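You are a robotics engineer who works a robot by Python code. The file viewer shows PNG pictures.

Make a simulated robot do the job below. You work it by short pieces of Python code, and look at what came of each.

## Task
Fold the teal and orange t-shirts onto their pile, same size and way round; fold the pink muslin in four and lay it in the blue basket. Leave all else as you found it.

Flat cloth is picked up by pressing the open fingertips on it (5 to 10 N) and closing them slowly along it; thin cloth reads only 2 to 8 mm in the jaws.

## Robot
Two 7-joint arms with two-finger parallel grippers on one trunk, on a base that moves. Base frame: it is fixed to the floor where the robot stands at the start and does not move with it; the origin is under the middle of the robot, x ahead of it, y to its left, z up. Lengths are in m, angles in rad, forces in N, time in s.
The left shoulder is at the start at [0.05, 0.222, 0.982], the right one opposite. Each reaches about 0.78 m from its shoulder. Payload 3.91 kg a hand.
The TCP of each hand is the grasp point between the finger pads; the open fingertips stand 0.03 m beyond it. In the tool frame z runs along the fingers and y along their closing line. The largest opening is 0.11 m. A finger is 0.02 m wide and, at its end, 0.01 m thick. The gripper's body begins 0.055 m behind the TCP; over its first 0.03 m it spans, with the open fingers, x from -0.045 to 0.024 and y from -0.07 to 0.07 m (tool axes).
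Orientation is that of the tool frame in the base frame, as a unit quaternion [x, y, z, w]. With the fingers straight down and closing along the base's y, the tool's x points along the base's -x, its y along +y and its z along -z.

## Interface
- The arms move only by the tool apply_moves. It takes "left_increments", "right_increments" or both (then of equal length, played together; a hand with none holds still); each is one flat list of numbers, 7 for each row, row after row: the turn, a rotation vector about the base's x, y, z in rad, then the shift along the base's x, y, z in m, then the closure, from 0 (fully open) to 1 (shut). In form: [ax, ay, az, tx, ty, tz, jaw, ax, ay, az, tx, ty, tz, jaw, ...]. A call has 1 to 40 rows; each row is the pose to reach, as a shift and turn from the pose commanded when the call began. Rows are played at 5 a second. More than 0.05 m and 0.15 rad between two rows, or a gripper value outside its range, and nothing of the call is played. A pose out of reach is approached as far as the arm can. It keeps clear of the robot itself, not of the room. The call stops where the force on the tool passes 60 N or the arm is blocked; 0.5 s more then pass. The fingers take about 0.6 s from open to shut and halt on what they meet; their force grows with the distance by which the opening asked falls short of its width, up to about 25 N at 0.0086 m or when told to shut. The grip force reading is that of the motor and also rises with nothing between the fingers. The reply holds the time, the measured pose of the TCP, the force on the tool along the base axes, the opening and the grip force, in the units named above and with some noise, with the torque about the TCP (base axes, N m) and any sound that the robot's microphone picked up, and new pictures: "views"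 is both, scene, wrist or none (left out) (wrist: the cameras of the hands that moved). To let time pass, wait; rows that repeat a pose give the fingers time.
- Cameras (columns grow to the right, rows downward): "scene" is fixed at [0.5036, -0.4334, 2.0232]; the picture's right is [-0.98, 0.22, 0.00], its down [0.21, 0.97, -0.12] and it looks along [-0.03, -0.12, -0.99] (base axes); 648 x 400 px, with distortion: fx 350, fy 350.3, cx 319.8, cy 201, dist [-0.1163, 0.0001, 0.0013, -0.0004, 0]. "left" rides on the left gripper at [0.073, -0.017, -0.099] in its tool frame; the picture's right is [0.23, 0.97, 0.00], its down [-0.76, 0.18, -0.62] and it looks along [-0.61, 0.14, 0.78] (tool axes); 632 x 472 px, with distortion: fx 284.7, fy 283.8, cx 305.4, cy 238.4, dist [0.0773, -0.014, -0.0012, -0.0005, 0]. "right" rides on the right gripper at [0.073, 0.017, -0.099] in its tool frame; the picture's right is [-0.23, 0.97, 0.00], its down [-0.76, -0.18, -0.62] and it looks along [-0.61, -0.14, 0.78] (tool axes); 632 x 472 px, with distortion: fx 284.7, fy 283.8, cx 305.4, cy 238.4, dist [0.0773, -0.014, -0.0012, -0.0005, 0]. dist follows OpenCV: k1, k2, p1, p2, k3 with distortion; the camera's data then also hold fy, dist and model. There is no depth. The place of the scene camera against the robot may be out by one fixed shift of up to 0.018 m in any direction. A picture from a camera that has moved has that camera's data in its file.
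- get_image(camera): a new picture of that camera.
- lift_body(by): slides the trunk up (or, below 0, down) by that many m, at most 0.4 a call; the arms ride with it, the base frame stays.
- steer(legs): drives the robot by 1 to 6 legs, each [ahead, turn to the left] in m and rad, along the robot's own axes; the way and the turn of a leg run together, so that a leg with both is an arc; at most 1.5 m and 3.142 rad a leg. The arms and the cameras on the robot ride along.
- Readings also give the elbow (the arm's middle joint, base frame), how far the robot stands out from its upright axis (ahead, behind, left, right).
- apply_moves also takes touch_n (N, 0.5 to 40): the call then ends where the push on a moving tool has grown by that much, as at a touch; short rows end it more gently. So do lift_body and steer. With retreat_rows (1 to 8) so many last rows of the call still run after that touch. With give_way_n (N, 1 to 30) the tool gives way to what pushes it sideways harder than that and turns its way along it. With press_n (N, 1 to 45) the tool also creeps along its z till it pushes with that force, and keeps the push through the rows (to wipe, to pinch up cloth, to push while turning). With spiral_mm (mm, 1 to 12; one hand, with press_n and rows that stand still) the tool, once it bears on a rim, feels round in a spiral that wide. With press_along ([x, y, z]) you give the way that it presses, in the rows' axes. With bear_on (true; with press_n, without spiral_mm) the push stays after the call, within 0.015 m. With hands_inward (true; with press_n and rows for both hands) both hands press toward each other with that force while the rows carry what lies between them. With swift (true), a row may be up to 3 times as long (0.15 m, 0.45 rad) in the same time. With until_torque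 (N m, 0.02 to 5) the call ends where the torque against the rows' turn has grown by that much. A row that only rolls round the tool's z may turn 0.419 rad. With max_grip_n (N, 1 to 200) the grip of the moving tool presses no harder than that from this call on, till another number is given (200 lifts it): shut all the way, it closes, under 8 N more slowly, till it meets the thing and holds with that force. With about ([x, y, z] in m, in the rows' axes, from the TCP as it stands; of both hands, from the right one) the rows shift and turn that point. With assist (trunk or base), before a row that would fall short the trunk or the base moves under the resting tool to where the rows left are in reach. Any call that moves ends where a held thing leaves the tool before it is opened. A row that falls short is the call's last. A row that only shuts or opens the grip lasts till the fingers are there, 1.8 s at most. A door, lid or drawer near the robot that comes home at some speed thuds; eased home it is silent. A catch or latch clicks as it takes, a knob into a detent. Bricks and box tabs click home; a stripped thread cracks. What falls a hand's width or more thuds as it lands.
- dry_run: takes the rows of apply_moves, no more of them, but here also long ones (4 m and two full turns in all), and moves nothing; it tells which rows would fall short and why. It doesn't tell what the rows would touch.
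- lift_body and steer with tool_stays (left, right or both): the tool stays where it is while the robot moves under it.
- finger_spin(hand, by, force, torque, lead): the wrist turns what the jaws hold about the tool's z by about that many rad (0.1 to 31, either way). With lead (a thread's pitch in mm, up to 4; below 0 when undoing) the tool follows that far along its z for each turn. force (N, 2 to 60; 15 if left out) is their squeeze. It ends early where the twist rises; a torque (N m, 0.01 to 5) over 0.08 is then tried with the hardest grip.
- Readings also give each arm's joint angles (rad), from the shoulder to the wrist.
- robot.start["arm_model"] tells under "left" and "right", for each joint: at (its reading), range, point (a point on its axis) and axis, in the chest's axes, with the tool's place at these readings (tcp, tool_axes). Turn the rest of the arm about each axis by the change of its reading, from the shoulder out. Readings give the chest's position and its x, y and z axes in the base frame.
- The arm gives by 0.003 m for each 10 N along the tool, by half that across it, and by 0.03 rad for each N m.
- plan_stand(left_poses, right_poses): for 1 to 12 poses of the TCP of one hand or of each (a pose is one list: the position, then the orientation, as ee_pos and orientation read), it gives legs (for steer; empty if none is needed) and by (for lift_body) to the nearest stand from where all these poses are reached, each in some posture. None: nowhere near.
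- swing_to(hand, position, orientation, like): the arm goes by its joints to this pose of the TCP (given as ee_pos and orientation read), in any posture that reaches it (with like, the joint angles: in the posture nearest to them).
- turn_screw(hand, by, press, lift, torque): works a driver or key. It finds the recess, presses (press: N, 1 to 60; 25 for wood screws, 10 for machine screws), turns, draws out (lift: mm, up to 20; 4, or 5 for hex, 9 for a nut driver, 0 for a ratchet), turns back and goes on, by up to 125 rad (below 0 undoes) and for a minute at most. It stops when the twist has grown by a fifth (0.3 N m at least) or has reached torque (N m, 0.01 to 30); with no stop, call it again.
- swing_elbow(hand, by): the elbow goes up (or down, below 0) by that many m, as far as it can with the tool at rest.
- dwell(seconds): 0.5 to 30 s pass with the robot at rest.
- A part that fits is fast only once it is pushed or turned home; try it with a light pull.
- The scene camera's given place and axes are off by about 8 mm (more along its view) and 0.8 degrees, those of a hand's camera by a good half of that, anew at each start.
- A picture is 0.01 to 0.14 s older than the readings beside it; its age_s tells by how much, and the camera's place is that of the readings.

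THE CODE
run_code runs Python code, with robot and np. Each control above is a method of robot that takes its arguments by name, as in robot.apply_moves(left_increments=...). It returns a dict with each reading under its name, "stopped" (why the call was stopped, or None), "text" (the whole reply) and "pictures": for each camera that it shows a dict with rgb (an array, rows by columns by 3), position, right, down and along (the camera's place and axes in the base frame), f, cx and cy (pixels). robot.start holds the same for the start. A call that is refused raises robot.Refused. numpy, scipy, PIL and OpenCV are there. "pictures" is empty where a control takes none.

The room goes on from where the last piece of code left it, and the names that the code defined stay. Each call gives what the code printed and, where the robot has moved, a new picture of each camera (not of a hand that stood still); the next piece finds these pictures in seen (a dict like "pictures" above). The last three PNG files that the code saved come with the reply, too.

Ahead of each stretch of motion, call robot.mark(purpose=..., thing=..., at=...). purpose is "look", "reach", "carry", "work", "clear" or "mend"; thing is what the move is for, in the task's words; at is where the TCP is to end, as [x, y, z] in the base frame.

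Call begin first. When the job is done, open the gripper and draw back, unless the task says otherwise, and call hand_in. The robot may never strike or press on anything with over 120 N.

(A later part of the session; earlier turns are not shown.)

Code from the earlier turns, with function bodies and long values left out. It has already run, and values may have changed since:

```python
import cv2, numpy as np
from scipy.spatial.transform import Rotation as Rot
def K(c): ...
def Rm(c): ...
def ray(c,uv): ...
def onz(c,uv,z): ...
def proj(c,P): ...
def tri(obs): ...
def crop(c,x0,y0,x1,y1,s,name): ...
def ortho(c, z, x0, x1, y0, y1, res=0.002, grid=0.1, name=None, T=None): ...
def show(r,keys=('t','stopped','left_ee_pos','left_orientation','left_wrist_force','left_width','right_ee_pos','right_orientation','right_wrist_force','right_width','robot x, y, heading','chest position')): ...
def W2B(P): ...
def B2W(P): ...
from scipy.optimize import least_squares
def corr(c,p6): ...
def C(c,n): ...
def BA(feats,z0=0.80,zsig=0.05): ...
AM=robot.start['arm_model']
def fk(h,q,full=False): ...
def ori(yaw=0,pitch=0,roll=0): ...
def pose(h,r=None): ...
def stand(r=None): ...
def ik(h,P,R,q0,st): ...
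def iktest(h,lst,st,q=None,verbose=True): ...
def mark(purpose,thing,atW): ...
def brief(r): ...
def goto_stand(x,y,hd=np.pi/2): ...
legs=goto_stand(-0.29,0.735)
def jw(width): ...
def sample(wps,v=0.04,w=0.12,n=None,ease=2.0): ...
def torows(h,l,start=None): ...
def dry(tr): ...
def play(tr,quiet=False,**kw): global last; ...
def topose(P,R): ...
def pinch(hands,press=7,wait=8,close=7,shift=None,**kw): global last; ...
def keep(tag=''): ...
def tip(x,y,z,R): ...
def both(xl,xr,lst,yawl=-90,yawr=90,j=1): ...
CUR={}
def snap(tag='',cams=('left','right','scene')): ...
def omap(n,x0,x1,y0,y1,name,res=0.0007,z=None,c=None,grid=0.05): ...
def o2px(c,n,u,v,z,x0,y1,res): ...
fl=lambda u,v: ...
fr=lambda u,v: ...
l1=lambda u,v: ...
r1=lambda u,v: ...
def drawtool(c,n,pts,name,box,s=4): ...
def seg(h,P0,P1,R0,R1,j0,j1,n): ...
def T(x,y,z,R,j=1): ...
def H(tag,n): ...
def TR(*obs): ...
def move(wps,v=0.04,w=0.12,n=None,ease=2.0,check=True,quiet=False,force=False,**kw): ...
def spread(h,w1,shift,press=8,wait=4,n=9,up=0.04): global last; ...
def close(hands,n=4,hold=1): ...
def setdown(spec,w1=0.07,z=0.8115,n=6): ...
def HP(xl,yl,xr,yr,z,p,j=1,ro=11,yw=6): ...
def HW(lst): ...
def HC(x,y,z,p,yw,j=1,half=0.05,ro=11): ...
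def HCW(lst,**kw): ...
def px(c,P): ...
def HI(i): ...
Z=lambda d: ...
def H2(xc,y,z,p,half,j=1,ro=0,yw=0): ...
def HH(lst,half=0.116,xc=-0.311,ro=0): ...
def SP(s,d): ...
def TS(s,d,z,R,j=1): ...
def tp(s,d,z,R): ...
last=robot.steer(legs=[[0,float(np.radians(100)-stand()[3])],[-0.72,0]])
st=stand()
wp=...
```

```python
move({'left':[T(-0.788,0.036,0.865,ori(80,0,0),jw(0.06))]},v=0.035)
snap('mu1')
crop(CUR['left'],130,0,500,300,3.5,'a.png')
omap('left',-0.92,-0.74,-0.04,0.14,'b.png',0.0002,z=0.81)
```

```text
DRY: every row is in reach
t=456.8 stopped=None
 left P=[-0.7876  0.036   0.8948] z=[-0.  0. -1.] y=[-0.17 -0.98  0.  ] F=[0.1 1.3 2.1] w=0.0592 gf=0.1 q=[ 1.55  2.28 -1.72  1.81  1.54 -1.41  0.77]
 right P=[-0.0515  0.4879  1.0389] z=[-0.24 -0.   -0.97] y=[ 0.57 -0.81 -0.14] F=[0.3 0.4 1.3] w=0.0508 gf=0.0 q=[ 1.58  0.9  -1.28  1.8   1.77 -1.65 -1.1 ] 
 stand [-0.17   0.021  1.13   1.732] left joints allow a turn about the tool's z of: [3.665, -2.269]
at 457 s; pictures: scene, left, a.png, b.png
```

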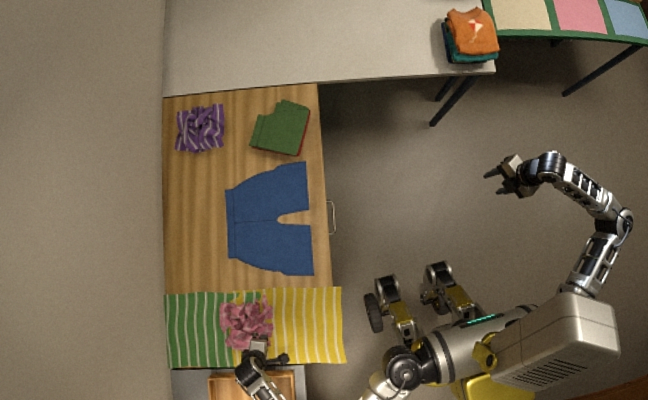

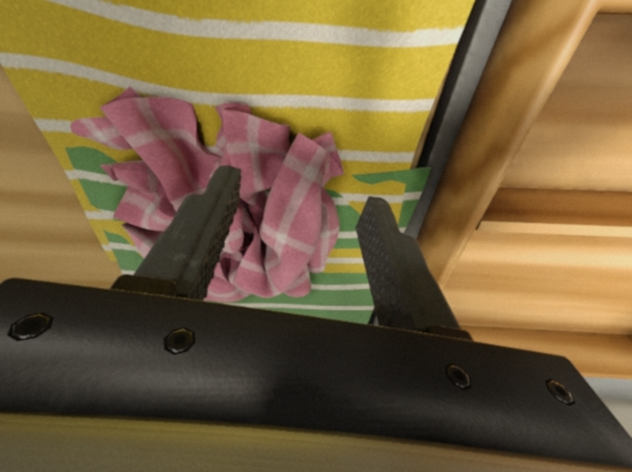

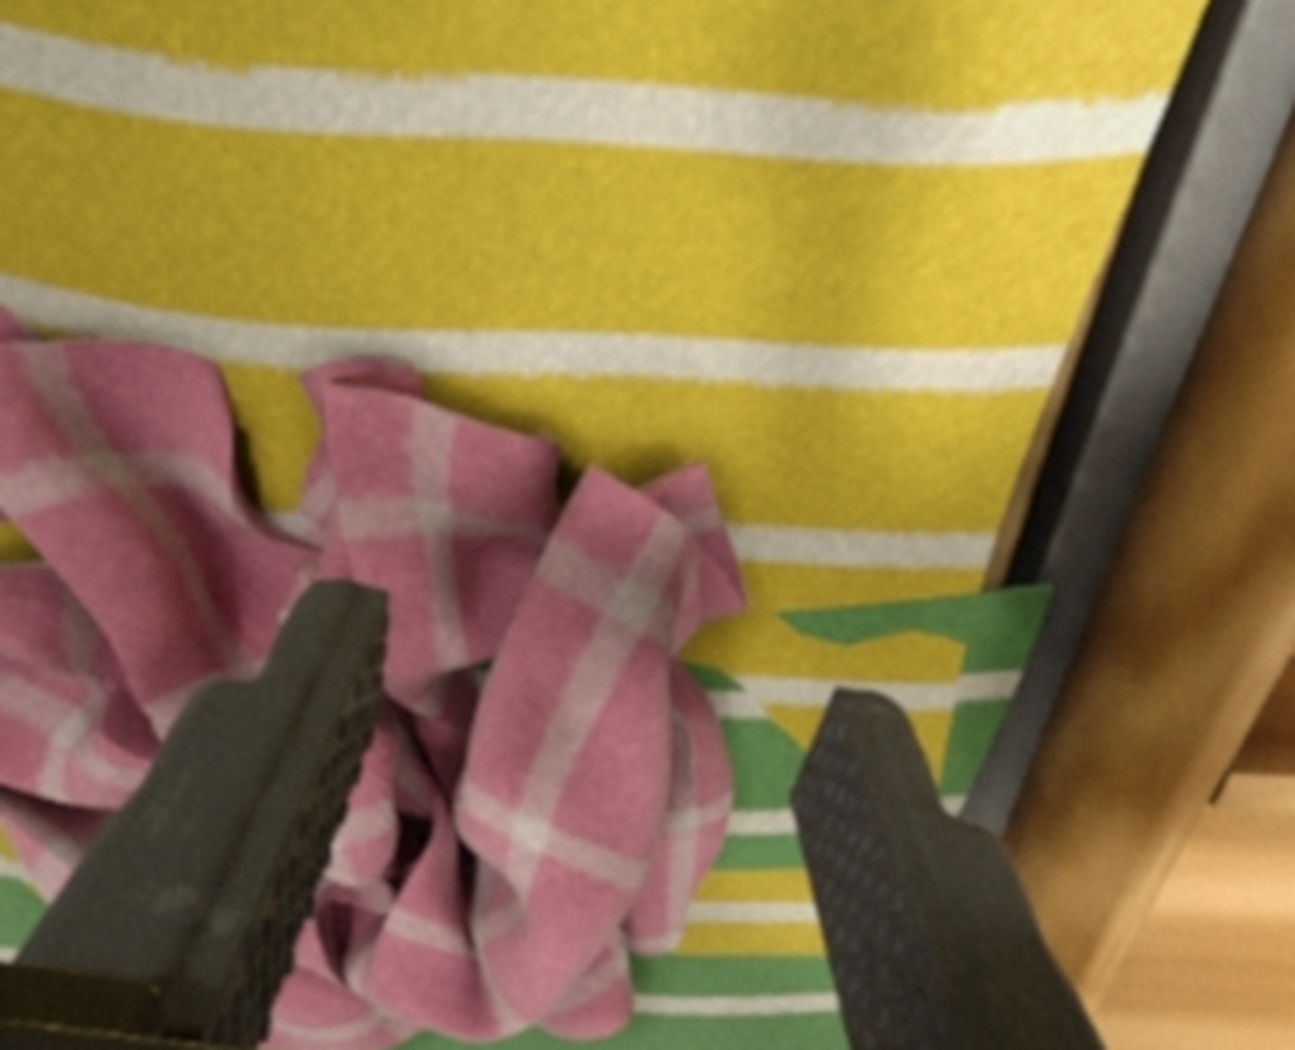

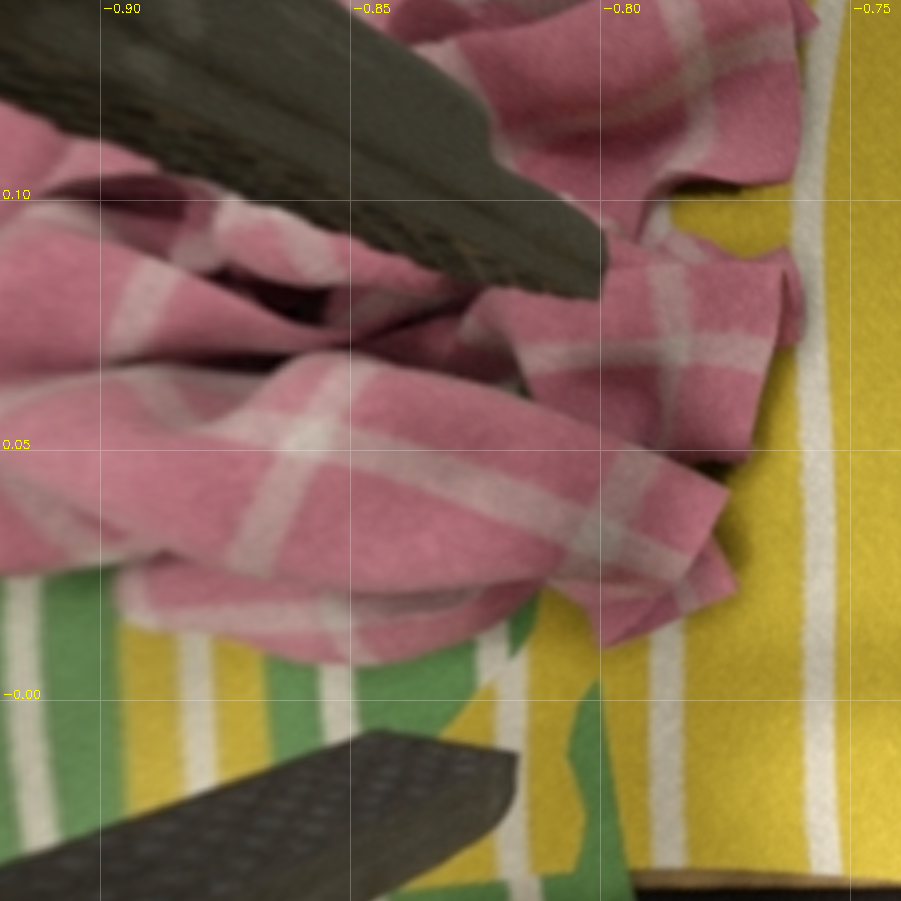

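```python
a=H('mu0','left'); b=H('mu1','left')
f=lambda u,v:(u/3.5+130,v/3.5)
for nme,p,q in (('cross',(945,462),(637,600)),('end',(937,348),(592,466)),('low corner',(992,362),(703,463)),('low2',(985,490),(745,608)),('green',(1220,491),(1050,584)),('green tip',(1003,497),(780,613)),('cross2',(825,640),(535,832)),('next end',(880,330),(555,442)),('next end2',(737,268),(328,386))):
    print(nme,end=' '); TR((a,f(*p)),(b,f(*q)))
```

```text
cross [-0.7943  0.0317  0.8228] [[-0.3, -1.2], [0.7, 1.4]]
end [-0.772   0.041   0.8196] [[-0.1, -1.0], [0.5, 1.2]]
low corner [-0.777   0.0203  0.7996] [[-0.1, -0.9], [0.4, 1.0]]
low2 [-0.8089  0.007   0.7925] [[-0.2, -0.6], [0.3, 0.6]]
green [-0.8035 -0.0591  0.7856] [[-0.2, -0.5], [0.4, 0.5]]
green tip [-0.8126 -0.0018  0.7856] [[-0.0, -0.1], [0.1, 0.1]]
cross2 [-0.8382  0.0497  0.8352] [[0.1, 0.1], [-0.1, -0.2]]
next end [-0.7747  0.0484  0.7975] [[0.0, 0.0], [-0.0, -0.1]]
next end2 [-0.7653  0.0868  0.807 ] [[0.0, -0.2], [0.1, 0.2]]
at 457 s; pictures: none, as the robot has not moved
```

```python
mark('reach','pink muslin',[-0.79,0.033,0.833])
R=ori(68,0,0)
move({'left':[T(-0.790,0.034,0.83,ori(70,0,0),jw(0.046)),T(-0.790,0.033,0.803,R,jw(0.044))]},v=0.022)
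close(['left'],n=4)
mark('carry','pink muslin',[-0.31,1.1,1.15])
move({'left':[T(-0.797,0.04,0.85,R),T(-0.825,0.07,0.93,R)]},v=0.02)
snap('mu2')
omap('scene',-1.2,-0.45,-0.15,0.35,'a.png',0.0008,z=0.786)
```

```text
DRY: every row is in reach
t=458.3 stopped=None
 left P=[-0.7902  0.0335  0.8336] z=[ 0. -0. -1.] y=[-0.38 -0.93  0.  ] F=[-0.8  0.4  1. ] w=0.0451 gf=0.1 q=[ 1.59  2.23 -1.93  1.74  1.5  -1.24  0.55]
 right P=[-0.0516  0.4879  1.0393] z=[-0.24 -0.   -0.97] y=[ 0.57 -0.81 -0.14] F=[0.6 0.4 0.7] w=0.0508 gf=0.1 q=[ 1.58  0.9  -1.28  1.8   1.77 -1.65 -1.1 ] 
 stand [-0.17   0.021  1.13   1.732] left joints allow a turn about the tool's z of: [3.491, -2.443]
t=469.6 stopped=None
 left P=[-0.7902  0.0335  0.8333] z=[ 0. -0. -1.] y=[-0.38 -0.93  0.  ] F=[-0.8  0.7  0.8] w=0.0023 gf=13.8 q=[ 1.59  2.23 -1.93  1.74  1.5  -1.24  0.55]
 right P=[-0.0515  0.4879  1.039 ] z=[-0.24 -0.   -0.97] y=[ 0.57 -0.81 -0.14] F=[0.7 0.3 0.9] w=0.0508 gf=0.1 q=[ 1.58  0.9  -1.28  1.8   1.77 -1.65 -1.1 ] 
 stand [-0.17   0.021  1.13   1.732] left joints allow a turn about the tool's z of: [3.491, -2.443]
DRY: every row is in reach
t=471.8 stopped=None
 left P=[-0.8249  0.0696  0.9603] z=[ 0. -0. -1.] y=[-0.38 -0.93 -0.  ] F=[ 0.6  0.7 -1. ] w=0.0023 gf=13.3 q=[ 1.52  2.12 -1.49  1.63  1.6  -1.61  0.53]
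 right P=[-0.0515  0.4879  1.0389] z=[-0.24 -0.   -0.97] y=[ 0.57 -0.81 -0.14] F=[0.6 0.3 0.8] w=0.0508 gf=0.1 q=[ 1.58  0.9  -1.28  1.8   1.77 -1.65 -1.1 ] 
 stand [-0.17   0.021  1.13   1.732] left joints allow a turn about the tool's z of: [3.491, -2.443]
at 472 s; pictures: scene, left, a.png
```

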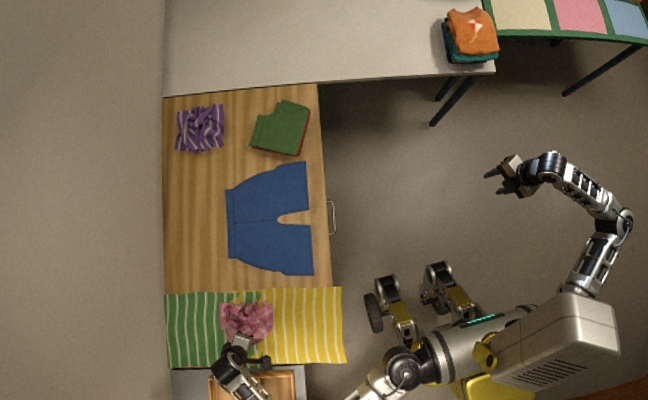

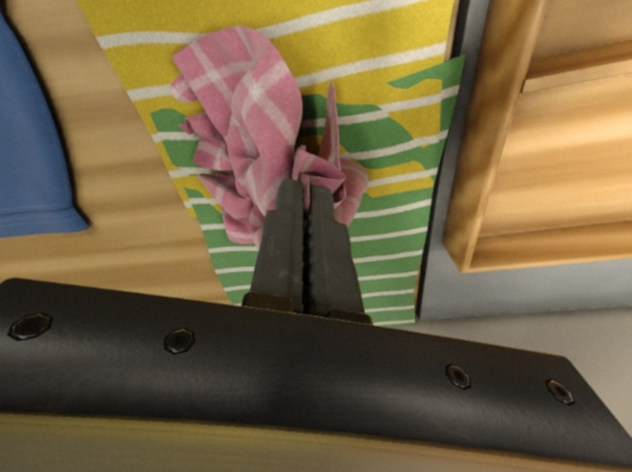

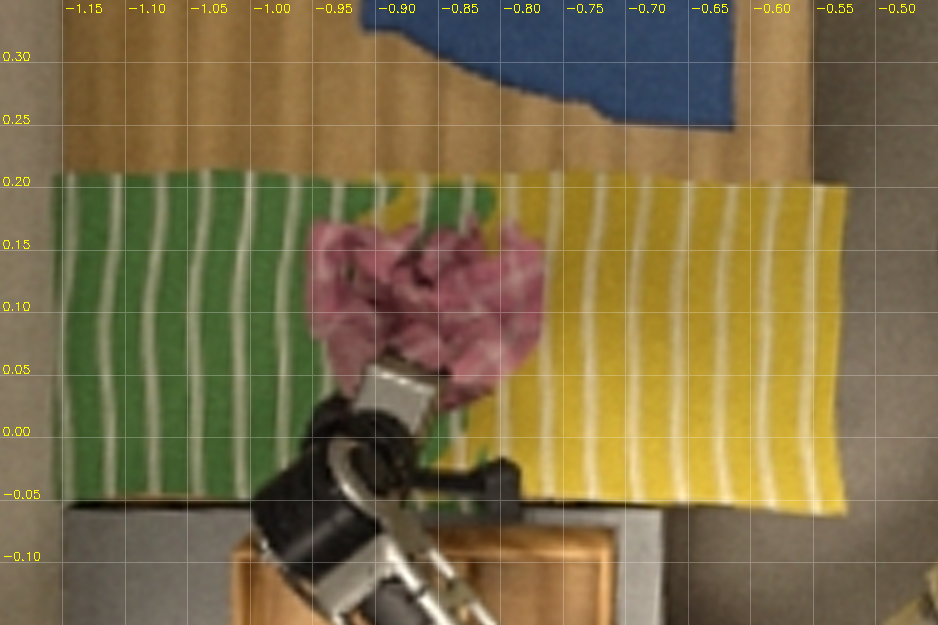

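```python
wp={'left':[T(-0.85,0.095,1.05,ori(60,0,15)),T(-0.86,0.105,1.18,ori(45,5,40)),T(-0.86,0.11,1.30,ori(30,10,62))]}
move(wp,v=0.035)
snap('mu3')
omap('scene',-1.2,-0.45,-0.15,0.35,'a.png',0.0008,z=0.786)
```

```text
DRY: every row is in reach
t=476.3 stopped=None
 left P=[-0.8334  0.1079  1.3141] z=[-0.88  0.08 -0.46] y=[-0.41 -0.63  0.66] F=[-2.3  1.7 -0.9] w=0.0023 gf=13.7 q=[ 1.02  2.18 -0.35  1.84  1.11 -1.66  0.11]
 right P=[-0.0516  0.4878  1.039 ] z=[-0.24 -0.   -0.97] y=[ 0.57 -0.81 -0.14] F=[1.  0.2 1.2] w=0.0508 gf=0.1 q=[ 1.58  0.9  -1.28  1.8   1.76 -1.65 -1.1 ] 
 stand [-0.17   0.021  1.131  1.732] left joints allow a turn about the tool's z of: [3.142, -3.142]
at 476 s; pictures: scene, left, a.png
```

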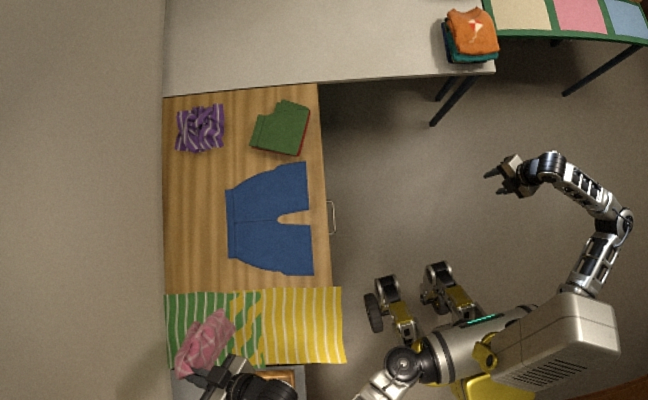

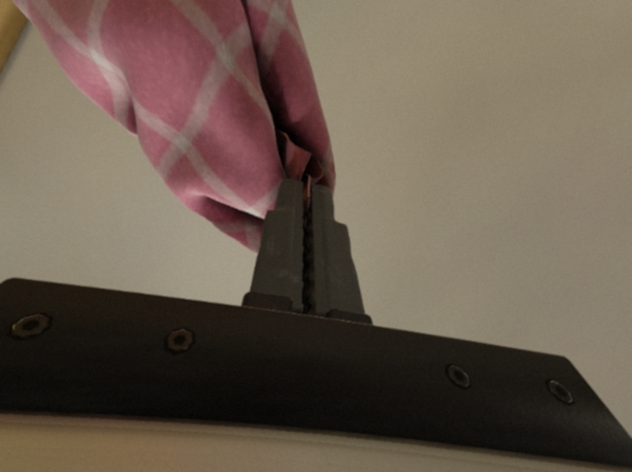

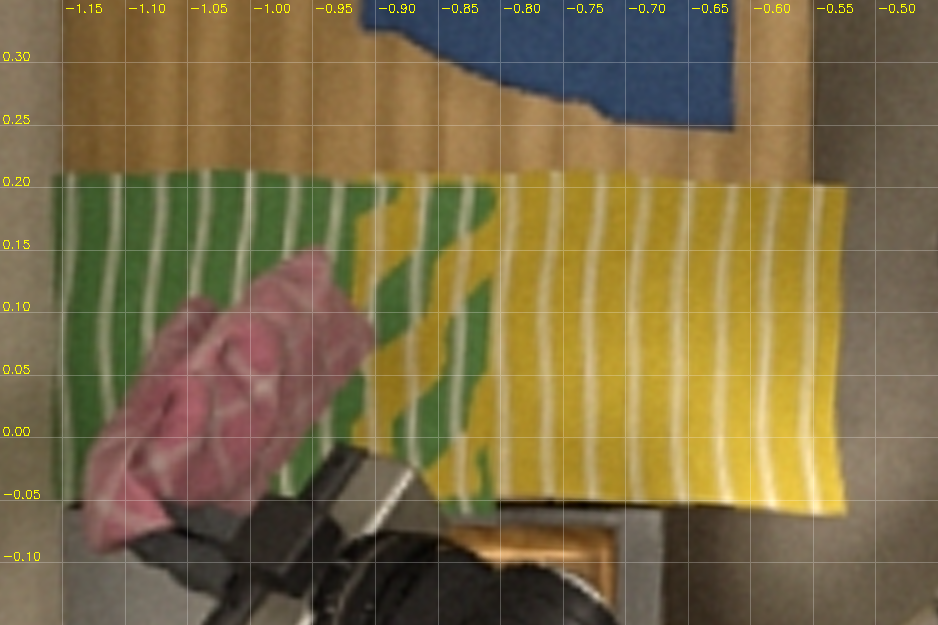

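```python
R0=pose('left')[1]
wp={'left':[T(-0.72,0.37,1.295,Z(-35)*R0),T(-0.46,0.50,1.28,Z(-62)*R0),T(-0.27,0.47,1.26,Z(9)*ori(-55,56,0))],
    'right':[T(-0.04,0.49,1.01,Z(20)*ori(90,4,20),jw(0.07)),T(-0.02,0.49,1.0,Z(14)*ori(90,2,32),jw(0.09)),T(-0.01,0.485,1.0,Z(9)*ori(90,0,40),jw(0.10))]}
move(wp,v=0.045,w=0.13)
print(B2W(last['left_elbow']))
s=stand(); legs=goto_stand(-0.29,0.735); print(legs)
snap('mu4')
```

```text
DRY: left hand would fall short: row 16, 17, 18, 19 (row 16: joint 2 at its end (1 is at the shoulder); short by 0.007 m and 0.017 rad; another posture of the arm reaches the last pose; with assist the robot looks for a place from which the rows are in reach)
Traceback (most recent call last):
  File "code147", line 5, in <module>
    move(wp,v=0.045,w=0.13)
    ~~~~^^^^^^^^^^^^^^^^^^^
  File "code54", line 6, in move
    if 'every row is in reach' not in r['text'] and not force: raise RuntimeError('not in reach')
                                                               ^^^^^^^^^^^^^^^^^^^^^^^^^^^^^^^^^^
RuntimeError: not in reach
at 479 s; pictures: scene
```

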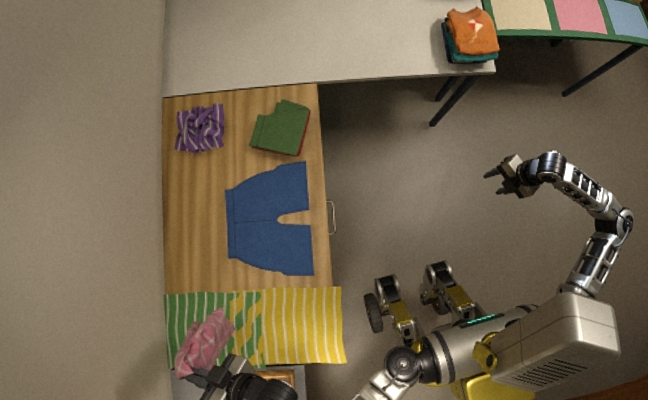

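```python
print(B2W(last['left_elbow']))
last=robot.swing_elbow(hand='left',by=0.13); brief(last); print(B2W(last['left_elbow']))
R0=pose('left')[1]
wp={'left':[T(-0.72,0.37,1.295,Z(-35)*R0),T(-0.46,0.50,1.28,Z(-62)*R0),T(-0.29,0.48,1.26,Z(9)*ori(-55,56,0))],
    'right':[T(-0.04,0.49,1.01,Z(20)*ori(90,4,20),jw(0.07)),T(-0.03,0.49,1.0,Z(14)*ori(90,2,32),jw(0.09)),T(-0.03,0.485,1.0,Z(9)*ori(90,0,40),jw(0.10))]}
move(wp,v=0.045,w=0.13)
print(B2W(last['left_elbow']))
legs=goto_stand(-0.29,0.735); print(legs)
snap('mu4')
```

```text
[-0.6195 -0.1369  1.233 ]
t=479.9 stopped=None
 left P=[-0.8338  0.1077  1.3136] z=[-0.88  0.08 -0.46] y=[-0.41 -0.63  0.66] F=[-2.5  1.7  0.5] w=0.0023 gf=14.0 q=[ 0.79  2.55 -0.5   1.84  1.41 -1.27  0.23]
 right P=[-0.0518  0.4878  1.039 ] z=[-0.24 -0.   -0.97] y=[ 0.57 -0.81 -0.14] F=[0.7 0.9 1.3] w=0.0508 gf=0.1 q=[ 1.58  0.9  -1.28  1.8   1.77 -1.65 -1.1 ] 
 stand [-0.17   0.021  1.13   1.732] left hand out of reach, approached as far as the arm can: row 1
[-0.5418 -0.1531  1.312 ]
DRY: left hand would fall short: row 17, 18, 19 (row 17: joint 2 at its end (1 is at the shoulder); short by 0.031 m and 0.07 rad; another posture of the arm reaches the last pose; with assist the robot looks for a place from which the rows are in reach)
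Traceback (most recent call last):
  File "code148", line 7, in <module>
    move(wp,v=0.045,w=0.13)
    ~~~~^^^^^^^^^^^^^^^^^^^
  File "code54", line 6, in move
    if 'every row is in reach' not in r['text'] and not force: raise RuntimeError('not in reach')
                                                               ^^^^^^^^^^^^^^^^^^^^^^^^^^^^^^^^^^
RuntimeError: not in reach
at 480 s; pictures: scene
```

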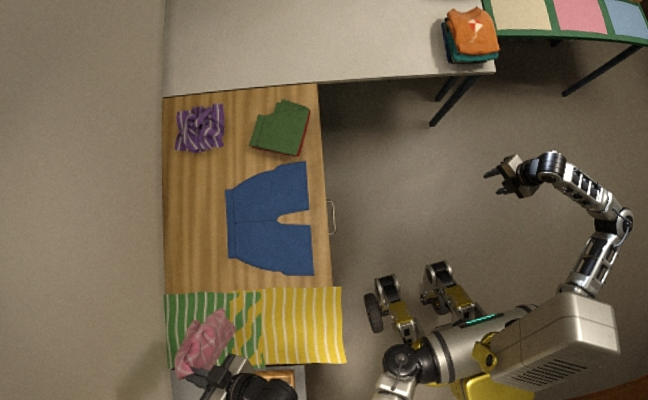

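```python
Rt=Z(9)*ori(-55,56,0); Pt=tip(-0.29,0.48,1.27,Rt)
q,ep,er,pts=ik('left',Pt,Rt,np.array([2.06,0.32,-1.32,1.81,1.2,-1.77,0.4]),stand()); print(q.round(2),ep,er,pts[3].round(2))
# preview of the joint-space line
q0=np.array(last['left_joint angles']); st=stand(); Rc=Rot.from_euler('z',st[3]).as_matrix()
for f in np.linspace(0,1,6):
    p_,R_=fk('left',q0+(q-q0)*f); print((Rc@p_+st[:3]).round(2),(Rc@R_[:,2]).round(2))
```

```text
[ 2.13  0.38 -1.26  1.79  1.22 -1.79  0.35] 9.736549399632381e-08 5.152975932786965e-07 [-0.53  0.25  1.29]
[-0.83  0.11  1.31] [-0.88  0.09 -0.46]
[-0.84  0.19  1.19] [-0.65  0.32 -0.69]
[-0.77  0.33  1.15] [-0.38  0.53 -0.76]
[-0.63  0.44  1.17] [-0.17  0.65 -0.74]
[-0.46  0.48  1.24] [-0.09  0.73 -0.68]
[-0.29  0.46  1.29] [-0.13  0.82 -0.56]
at 480 s; pictures: none, as the robot has not moved
```

```python
R0=pose('left')[1]
wp={'left':[T(-0.72,0.37,1.295,Z(-35)*R0),T(-0.56,0.49,1.285,Z(-55)*R0),T(-0.40,0.50,1.27,Z(9)*ori(-55,56,0))],
    'right':[T(-0.05,0.49,1.01,Z(20)*ori(90,4,20),jw(0.07)),T(-0.06,0.49,1.0,Z(14)*ori(90,2,32),jw(0.09)),T(-0.07,0.485,1.0,Z(9)*ori(90,0,40),jw(0.10))]}
move(wp,v=0.045,w=0.13)
e=B2W(last['left_elbow']); print(e)
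if e[2]<1.2:
    last=robot.swing_elbow(hand='left',by=float(1.29-e[2])); brief(last); print(B2W(last['left_elbow']))
print(goto_stand(-0.29,0.735))
snap('mu4')
```

```text
DRY: every row is in reach
t=483.9 stopped=None
 left P=[-0.3959  0.4753  1.2865] z=[-0.13  0.82 -0.55] y=[-0.64  0.36  0.68] F=[-2.7 -1.7  0.6] w=0.0023 gf=13.2 q=[-0.46  2.5   1.11  1.83  1.58 -1.17  0.2 ]
 right P=[-0.051   0.4884  1.0226] z=[-0.63 -0.1  -0.77] y=[ 0.16 -0.99  0.  ] F=[2.4 1.  1.3] w=0.0998 gf=0.1 q=[ 1.37  1.08 -1.19  1.77  2.06 -1.34 -0.9 ] 
 stand [-0.17   0.021  1.131  1.732] left joints allow a turn about the tool's z of: [3.142, -2.793] right joints allow a turn about the tool's z of: [4.014, -2.094]
[-0.5776  0.1226  1.351 ]
[[0, 0.0058225063220653794], [0.7237410776886285, 0], [0, -0.16677319776454258]]
at 484 s; pictures: scene, right, left
```

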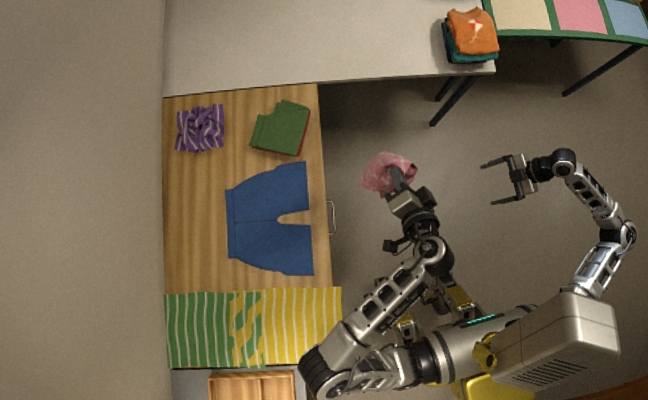

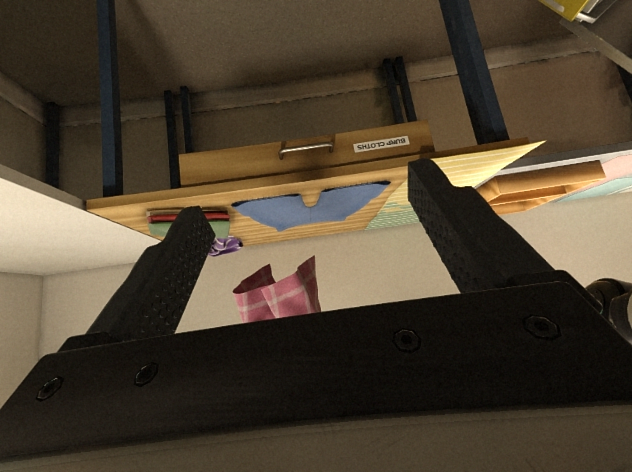

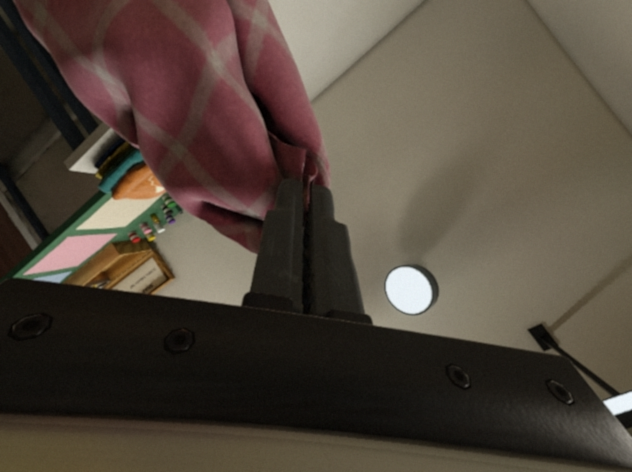

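```python
mark('mend','pink muslin',list(Pt))
try:
    last=robot.swing_to(hand='left',like=[float(x) for x in q],**topose(Pt,Rt)); brief(last); print(B2W(last['left_elbow']))
except robot.Refused as e: print('refused',e)
snap('mu5')
```

```text
refused it found no way there; nothing moved
at 484 s; pictures: scene
```

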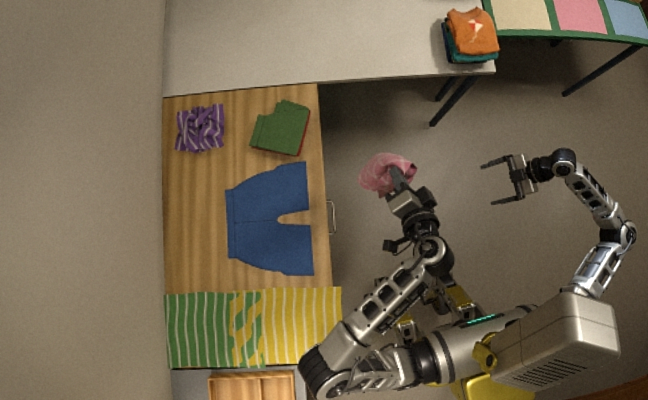

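```python
q0=np.array(last['left_joint angles']); st=stand(); Rc=Rot.from_euler('z',st[3]).as_matrix()
def fkW(h,q,st):
    Rc=Rot.from_euler('z',st[3]).as_matrix(); p_,R_=fk(h,q); return Rc@p_+st[:3],Rc@R_
def preview(q1,verbose=False):
    P=np.array([fkW('left',q0+(q1-q0)*f,st)[0] for f in np.linspace(0,1,21)])
    a,b=P[0],P[-1]; d=b-a; t=np.clip((P-a)@d/(d@d),0,1); dev=np.linalg.norm(P-(a+t[:,None]*d),axis=1).max()
    if verbose: print(P[::4].round(2))
    return dev,min(a[2],b[2])-P[:,2].min(),P[:,2].min()
print(preview(q,True))
res=[]
for x,y in ((-0.3,0.48),(-0.42,0.48),(-0.55,0.42),(-0.65,0.35),(-0.72,0.25)):
  for z in (1.14,1.2,1.27):
    for p in (35,56,70):
      for seed in ([2.06,0.32,-1.32,1.81,1.2,-1.77,0.4],[1.0,0.8,-0.5,1.9,0.8,-1.7,0.0],[0.5,1.0,0.0,1.9,1.2,-1.6,0.0]):
        az=np.degrees(np.arctan2(y-0.035,x+0.397))-90
        R=Z(max(9,az))*ori(-55,p,0); P=tip(x,y,z,R)
        qq,ep,er,pts=ik('left',P,R,np.array(seed),st)
        if ep<0.002 and er<0.02 and qq[1]<1.45 and qq[0]>0.3:
            dev,sink,zm=preview(qq); res.append((dev,sink,zm,x,y,z,p,max(9,az),qq,pts[3]))
res.sort(key=lambda r:max(r[0]/0.2,r[1]/0.05))
for r in res[:12]: print(np.round(r[:8],2),r[8].round(2),r[9].round(2))
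```

```text
[[-0.39  0.48  1.29]
 [-0.64  0.38  1.33]
 [-0.73  0.35  1.24]
 [-0.64  0.43  1.19]
 [-0.45  0.48  1.24]
 [-0.29  0.46  1.29]]
(np.float64(0.35860936753463585), np.float64(0.09660152361747754), np.float64(1.1894694217239288))
[ 0.08  0.    1.21 -0.65  0.35  1.2  70.   38.77] [ 0.68  1.39  0.1   2.42  0.83 -1.79  0.04] [-0.69  0.04  1.1 ]
[ 0.09  0.02  1.26 -0.65  0.35  1.27 70.   38.77] [ 1.41  1.25 -0.38  2.24  0.86 -1.98 -0.11] [-0.69  0.09  1.13]
[ 0.09  0.02  1.26 -0.65  0.35  1.27 70.   38.77] [ 1.41  1.25 -0.38  2.24  0.86 -1.98 -0.11] [-0.69  0.09  1.13]
[ 0.09  0.    1.21 -0.65  0.35  1.2  70.   38.77] [ 0.76  1.17  0.11  2.42  0.7  -1.95 -0.13] [-0.68  0.08  1.06]
[ 0.1   0.    1.16 -0.65  0.35  1.14 56.   38.77] [ 0.58  1.35  0.12  2.37  0.96 -1.85  0.05] [-0.69  0.04  1.09]
[ 0.1   0.    1.21 -0.65  0.35  1.2  56.   38.77] [ 1.26  1.32 -0.37  2.23  1.04 -1.98 -0.01] [-0.69  0.07  1.12]
[ 0.1   0.    1.21 -0.65  0.35  1.2  56.   38.77] [ 1.26  1.32 -0.37  2.23  1.04 -1.98 -0.01] [-0.69  0.07  1.12]
[ 0.11  0.    1.16 -0.65  0.35  1.14 56.   38.77] [ 0.65  1.2   0.13  2.37  0.86 -1.98 -0.05] [-0.68  0.07  1.06]
[ 0.11  0.03  1.25 -0.65  0.35  1.27 70.   38.77] [ 2.15  1.42 -1.23  2.24  1.02 -1.78  0.04] [-0.69  0.04  1.17]
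[ 0.14  0.    1.16 -0.65  0.35  1.14 35.   38.77] [ 1.48  1.36 -0.73  2.06  1.31 -1.98  0.04] [-0.69  0.06  1.14]
[ 0.14  0.    1.16 -0.65  0.35  1.14 35.   38.77] [ 1.48  1.36 -0.73  2.06  1.31 -1.98  0.04] [-0.69  0.06  1.14]
[ 0.13  0.04  1.19 -0.65  0.35  1.2  35.   38.77] [ 2.23  1.3  -1.4   1.9   1.44 -1.98  0.01] [-0.69  0.06  1.19]
at 484 s; pictures: none, as the robot has not moved
```

```python
r=res[8]; Rt2=Z(r[7])*ori(-55,r[6],0); Pt2=tip(r[3],r[4],r[5],Rt2)
mark('mend','pink muslin',list(Pt2))
last=robot.swing_to(hand='left',like=[float(x) for x in r[8]],**topose(Pt2,Rt2)); brief(last); print(B2W(last['left_elbow']))
mark('carry','pink muslin',[-0.31,1.15,1.1])
move({'left':[T(-0.50,0.46,1.235,Z(22)*ori(-55,58,0)),T(-0.30,0.48,1.19,Z(9)*ori(-55,45,0))]},v=0.045)
snap('mu5')
```

```text
t=486.5 stopped=None
 left P=[-0.6322  0.3273  1.2808] z=[-0.59  0.73 -0.34] y=[-0.63 -0.14  0.77] F=[-1.3  0.   0.4] w=0.0023 gf=13.9 q=[ 0.53  2.55 -0.1   2.24  1.42 -0.81  0.39]
 right P=[-0.0505  0.4885  1.023 ] z=[-0.63 -0.1  -0.77] y=[ 0.16 -0.99  0.  ] F=[2.4 0.9 1.4] w=0.0998 gf=0.1 q=[ 1.37  1.08 -1.19  1.76  2.06 -1.35 -0.9 ] 
 stand [-0.17   0.021  1.13   1.732] 
[-0.5437 -0.0999  1.353 ]
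DRY: left hand would fall short: row 10, 11 (row 10: joint 2 at its end (1 is at the shoulder); short by 0.036 m and 0.052 rad; another posture of the arm reaches the last pose; with assist the robot looks for a place from which the rows are in reach)
Traceback (most recent call last):
  File "code153", line 6, in <module>
    move({'left':[T(-0.50,0.46,1.235,Z(22)*ori(-55,58,0)),T(-0.30,0.48,1.19,Z(9)*ori(-55,45,0))]},v=0.045)
    ~~~~^^^^^^^^^^^^^^^^^^^^^^^^^^^^^^^^^^^^^^^^^^^^^^^^^^^^^^^^^^^^^^^^^^^^^^^^^^^^^^^^^^^^^^^^^^^^^^^^^^
  File "code54", line 6, in move
    if 'every row is in reach' not in r['text'] and not force: raise RuntimeError('not in reach')
                                                               ^^^^^^^^^^^^^^^^^^^^^^^^^^^^^^^^^^
RuntimeError: not in reach
at 486 s; pictures: scene, left
```

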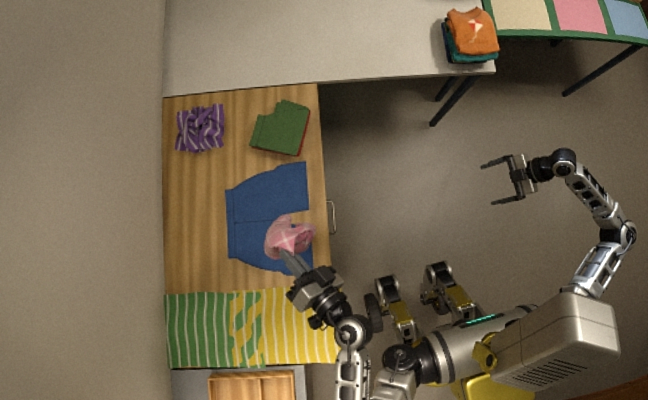

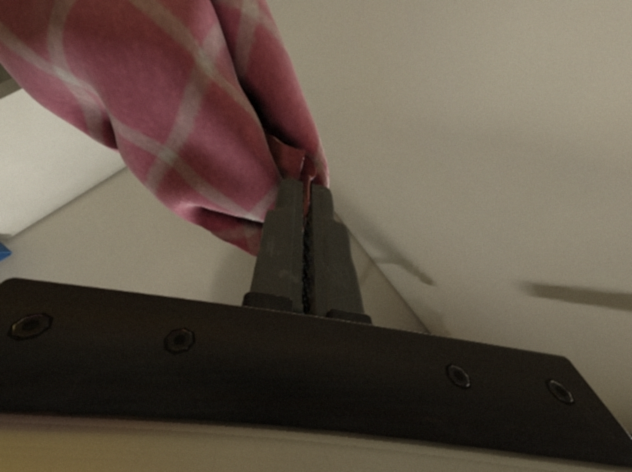

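```python
q0=np.array(last['left_joint angles']); st=stand(); P0,R0=pose('left')
rg=np.array(AM['left']['range'])
def resid(x):
    q=np.r_[0.7,np.pi/2,x]; p_,R_=fkW('left',q,st)
    return np.r_[(p_-P0)*10,Rot.from_matrix(R_@R0.as_matrix().T).as_rotvec()*20]
s=least_squares(resid,q0[2:]); q1=np.r_[0.7,np.pi/2,s.x]; p_,R_=fkW('left',q1,st); print(q1.round(2),p_.round(3),(p_-P0).round(3))
# where is the true singular q2?
ax=np.array(AM['left']['axis']); print(ax.round(2), np.round(AM['left']['at'],2))
for q2 in (1.4,1.5,1.57,1.65,1.75):
    e=[fk('left',np.r_[a,q2,q0[2:]],True)[2][3] for a in (0,1.5,3.0)]
    print(q2,np.round(e,3).tolist())
```

```text
[ 0.7   1.57  0.2   2.31  1.04 -1.7   0.  ] [-0.651  0.307  1.259] [-0.018 -0.02  -0.021]
[[ 0.   -1.    0.  ]
 [-0.44  0.    0.9 ]
 [-0.81 -0.44 -0.39]
 [ 0.4   0.08 -0.91]
 [-0.49  0.86 -0.14]
 [-0.87 -0.49  0.  ]
 [ 0.   -0.    1.  ]] [ 2.02  0.45 -1.66  1.5   1.97 -1.71  1.05]
1.4 [[0.07, 0.515, -0.052], [0.104, 0.515, 0.016], [0.038, 0.515, 0.055]]
1.5 [[0.07, 0.519, -0.023], [0.074, 0.519, 0.018], [0.034, 0.519, 0.026]]
1.57 [[0.07, 0.52, -0.002], [0.054, 0.52, 0.02], [0.031, 0.52, 0.005]]
1.65 [[0.07, 0.519, 0.022], [0.03, 0.519, 0.021], [0.027, 0.519, -0.019]]
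1.75 [[0.07, 0.515, 0.051], [0.0, 0.515, 0.023], [0.023, 0.515, -0.048]]
at 486 s; pictures: none, as the robot has not moved
```

```python
move({'left':[(p_,R0,1)]},v=0.03,quiet=True)
e=B2W(last['left_elbow']); print(e,np.round(last['left_joint angles'],2))
last=robot.swing_elbow(hand='left',by=float(1.07-e[2])); brief(last); print(B2W(last['left_elbow']))
r=dry(sample({'left':[T(-0.54,0.44,1.21,Z(25)*ori(-55,58,0)),T(-0.40,0.50,1.17,Z(9)*ori(-55,45,0))]},v=0.045))
```

```text
DRY: every row is in reach
[-0.5963 -0.1138  1.297 ] [ 0.69  2.32 -0.18  2.3   1.3  -0.98  0.31]
t=491.7 stopped=None
 left P=[-0.6507  0.3081  1.2587] z=[-0.59  0.73 -0.35] y=[-0.63 -0.14  0.77] F=[-1.9 -1.1  0.6] w=0.0023 gf=13.6 q=[ 0.56  1.61  0.31  2.3   1.06 -1.67  0.03]
 right P=[-0.0506  0.4885  1.0229] z=[-0.63 -0.1  -0.77] y=[ 0.16 -0.99  0.  ] F=[2.7 0.7 2. ] w=0.0998 gf=0.1 q=[ 1.37  1.08 -1.19  1.77  2.06 -1.34 -0.9 ] 
 stand [-0.17   0.021  1.131  1.732] left hand out of reach, approached as far as the arm can: row 1
[-0.6916 -0.0091  1.155 ]
DRY: every row is in reach
at 492 s; pictures: scene, left
```

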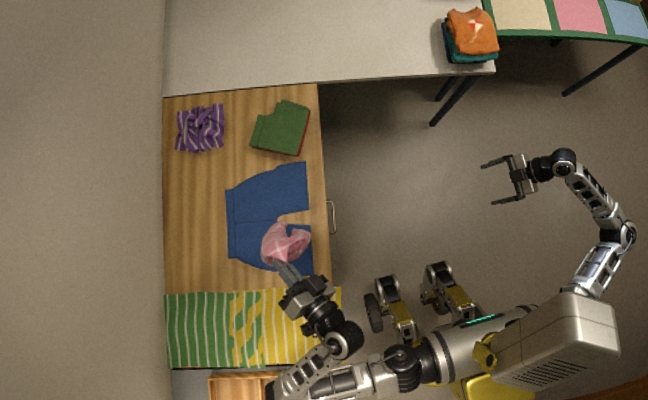

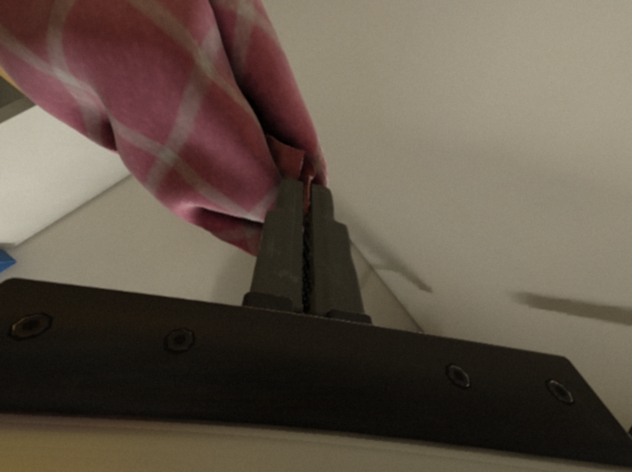

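```python
P0,R0=pose('left')
A=[(P0+[0.02,0.04,-0.07],R0,1),T(-0.52,0.44,1.16,Z(25)*ori(-55,55,0)),T(-0.30,0.48,1.15,Z(9)*ori(-55,40,0))]
B=[T(-0.54,0.44,1.21,Z(25)*ori(-55,58,0)),T(-0.30,0.48,1.17,Z(9)*ori(-55,45,0))]
for w in (A,B):
    dry(sample({'left':w+[T(-0.12,0.42,0.95,Z(9)*ori(-55,0,0))]},v=0.045))
```

```text
DRY: every row is in reach
DRY: left hand would fall short: row 10, 11, 12, 13, 14, 15, 16, 17, 18 (row 10: joint 2 at its end (1 is at the shoulder); short by 0.03 m and 0.035 rad; another posture of the arm reaches the last pose; with assist the robot looks for a place from which the rows are in reach)
at 492 s; pictures: scene
```

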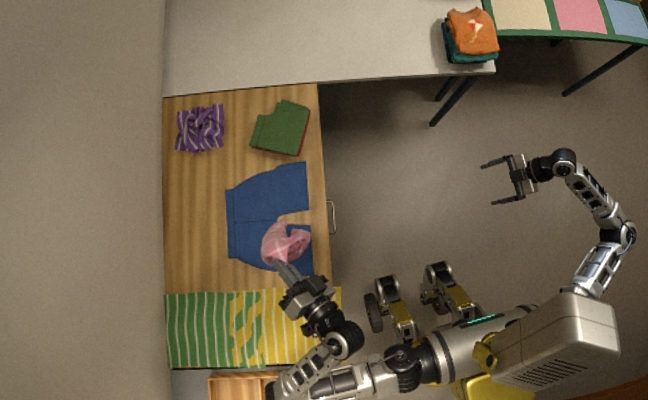

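```python
c=H('mu4','right'); d=B2W(ray(c,[(315,256)])[0]); o=B2W(c['position']); print((o+d*(-0.40-o[0])/d[0]).round(3))
mark('carry','pink muslin',[-0.33,1.17,1.17])
move({'left':A},v=0.045)
print(B2W(last['left_elbow']))
s=stand(); last=robot.steer(legs=goto_stand(-0.29,0.735)[1:]); brief(last)
snap('mu6')
crop(CUR['right'],170,60,470,320,3.5,'c.png')
```

```text
[-0.4    0.469  0.982]
DRY: every row is in reach
t=495.4 stopped=None
 left P=[-0.297   0.4608  1.1734] z=[-0.1   0.63 -0.77] y=[-0.66  0.53  0.53] F=[-1.7 -1.3 -1.1] w=0.0023 gf=13.7 q=[ 1.78  0.38 -1.14  1.87  1.19 -1.91  0.36]
 right P=[-0.0505  0.4885  1.0233] z=[-0.63 -0.1  -0.77] y=[ 0.16 -0.99  0.  ] F=[1.6 0.4 2.1] w=0.0998 gf=0.1 q=[ 1.36  1.07 -1.18  1.76  2.05 -1.35 -0.89] 
 stand [-0.17   0.021  1.13   1.732] left joints allow a turn about the tool's z of: [3.316, -2.618]
[-0.5347  0.2895  1.197 ]
t=500.4 stopped=None
 left P=[-0.3424  1.1857  1.1737] z=[ 0.    0.64 -0.77] y=[-0.56  0.63  0.53] F=[-0.3 -0.9  0.4] w=0.0023 gf=13.2 q=[ 1.78  0.38 -1.14  1.87  1.19 -1.91  0.36]
 right P=[-0.0946  1.1716  1.023 ] z=[-0.64  0.01 -0.77] y=[-0.01 -1.   -0.  ] F=[1.9 0.8 2. ] w=0.0998 gf=0.1 q=[ 1.36  1.08 -1.18  1.77  2.05 -1.35 -0.89] 
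 stand [-0.289  0.731  1.13   1.57 ]
at 500 s; pictures: scene, right, left, c.png
```

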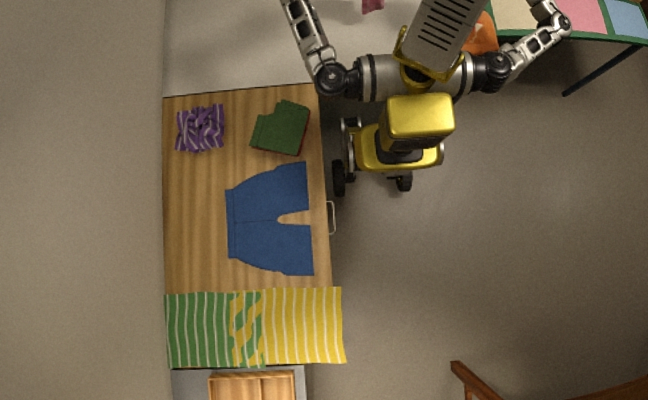

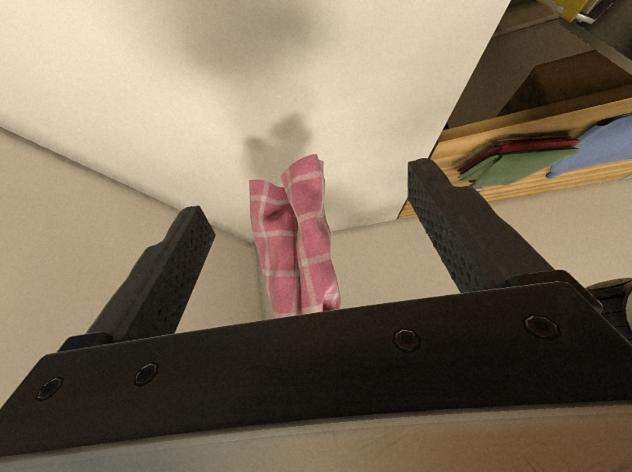

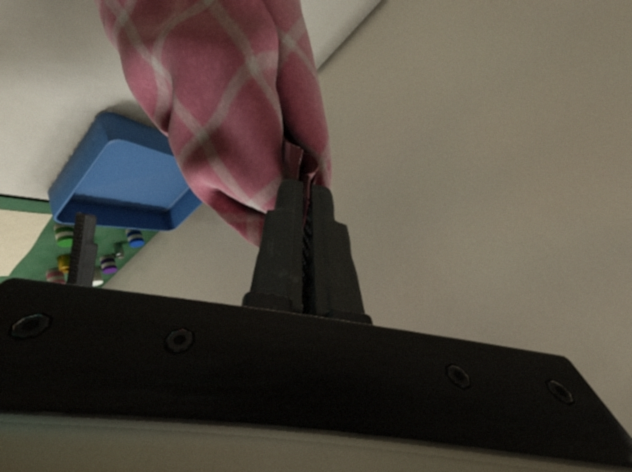

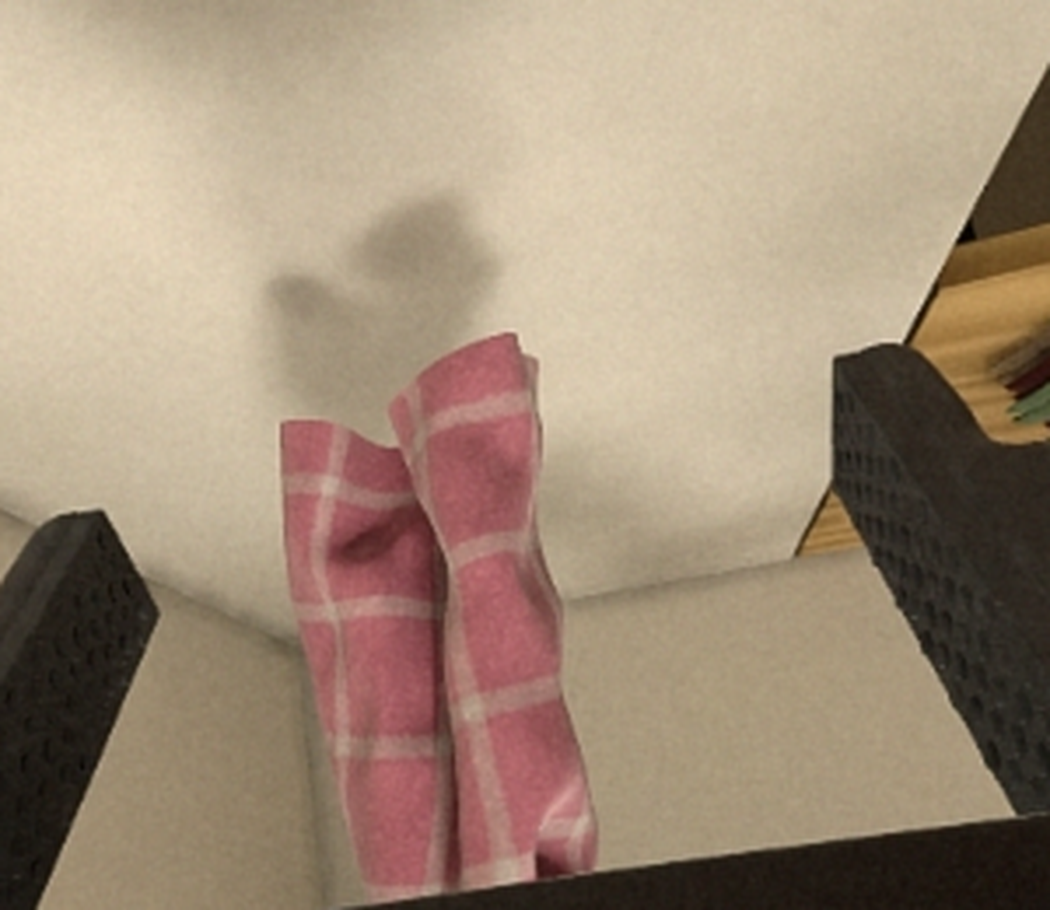

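```python
crop(CUR['scene'],345,0,405,30,14,'a.png')
crop(H('mu4','right'),220,240,340,330,8,'b.png')
crop(H('mu4','scene'),350,140,430,210,10,'c.png')
```

```text
at 500 s; pictures: a.png, b.png, c.png
```

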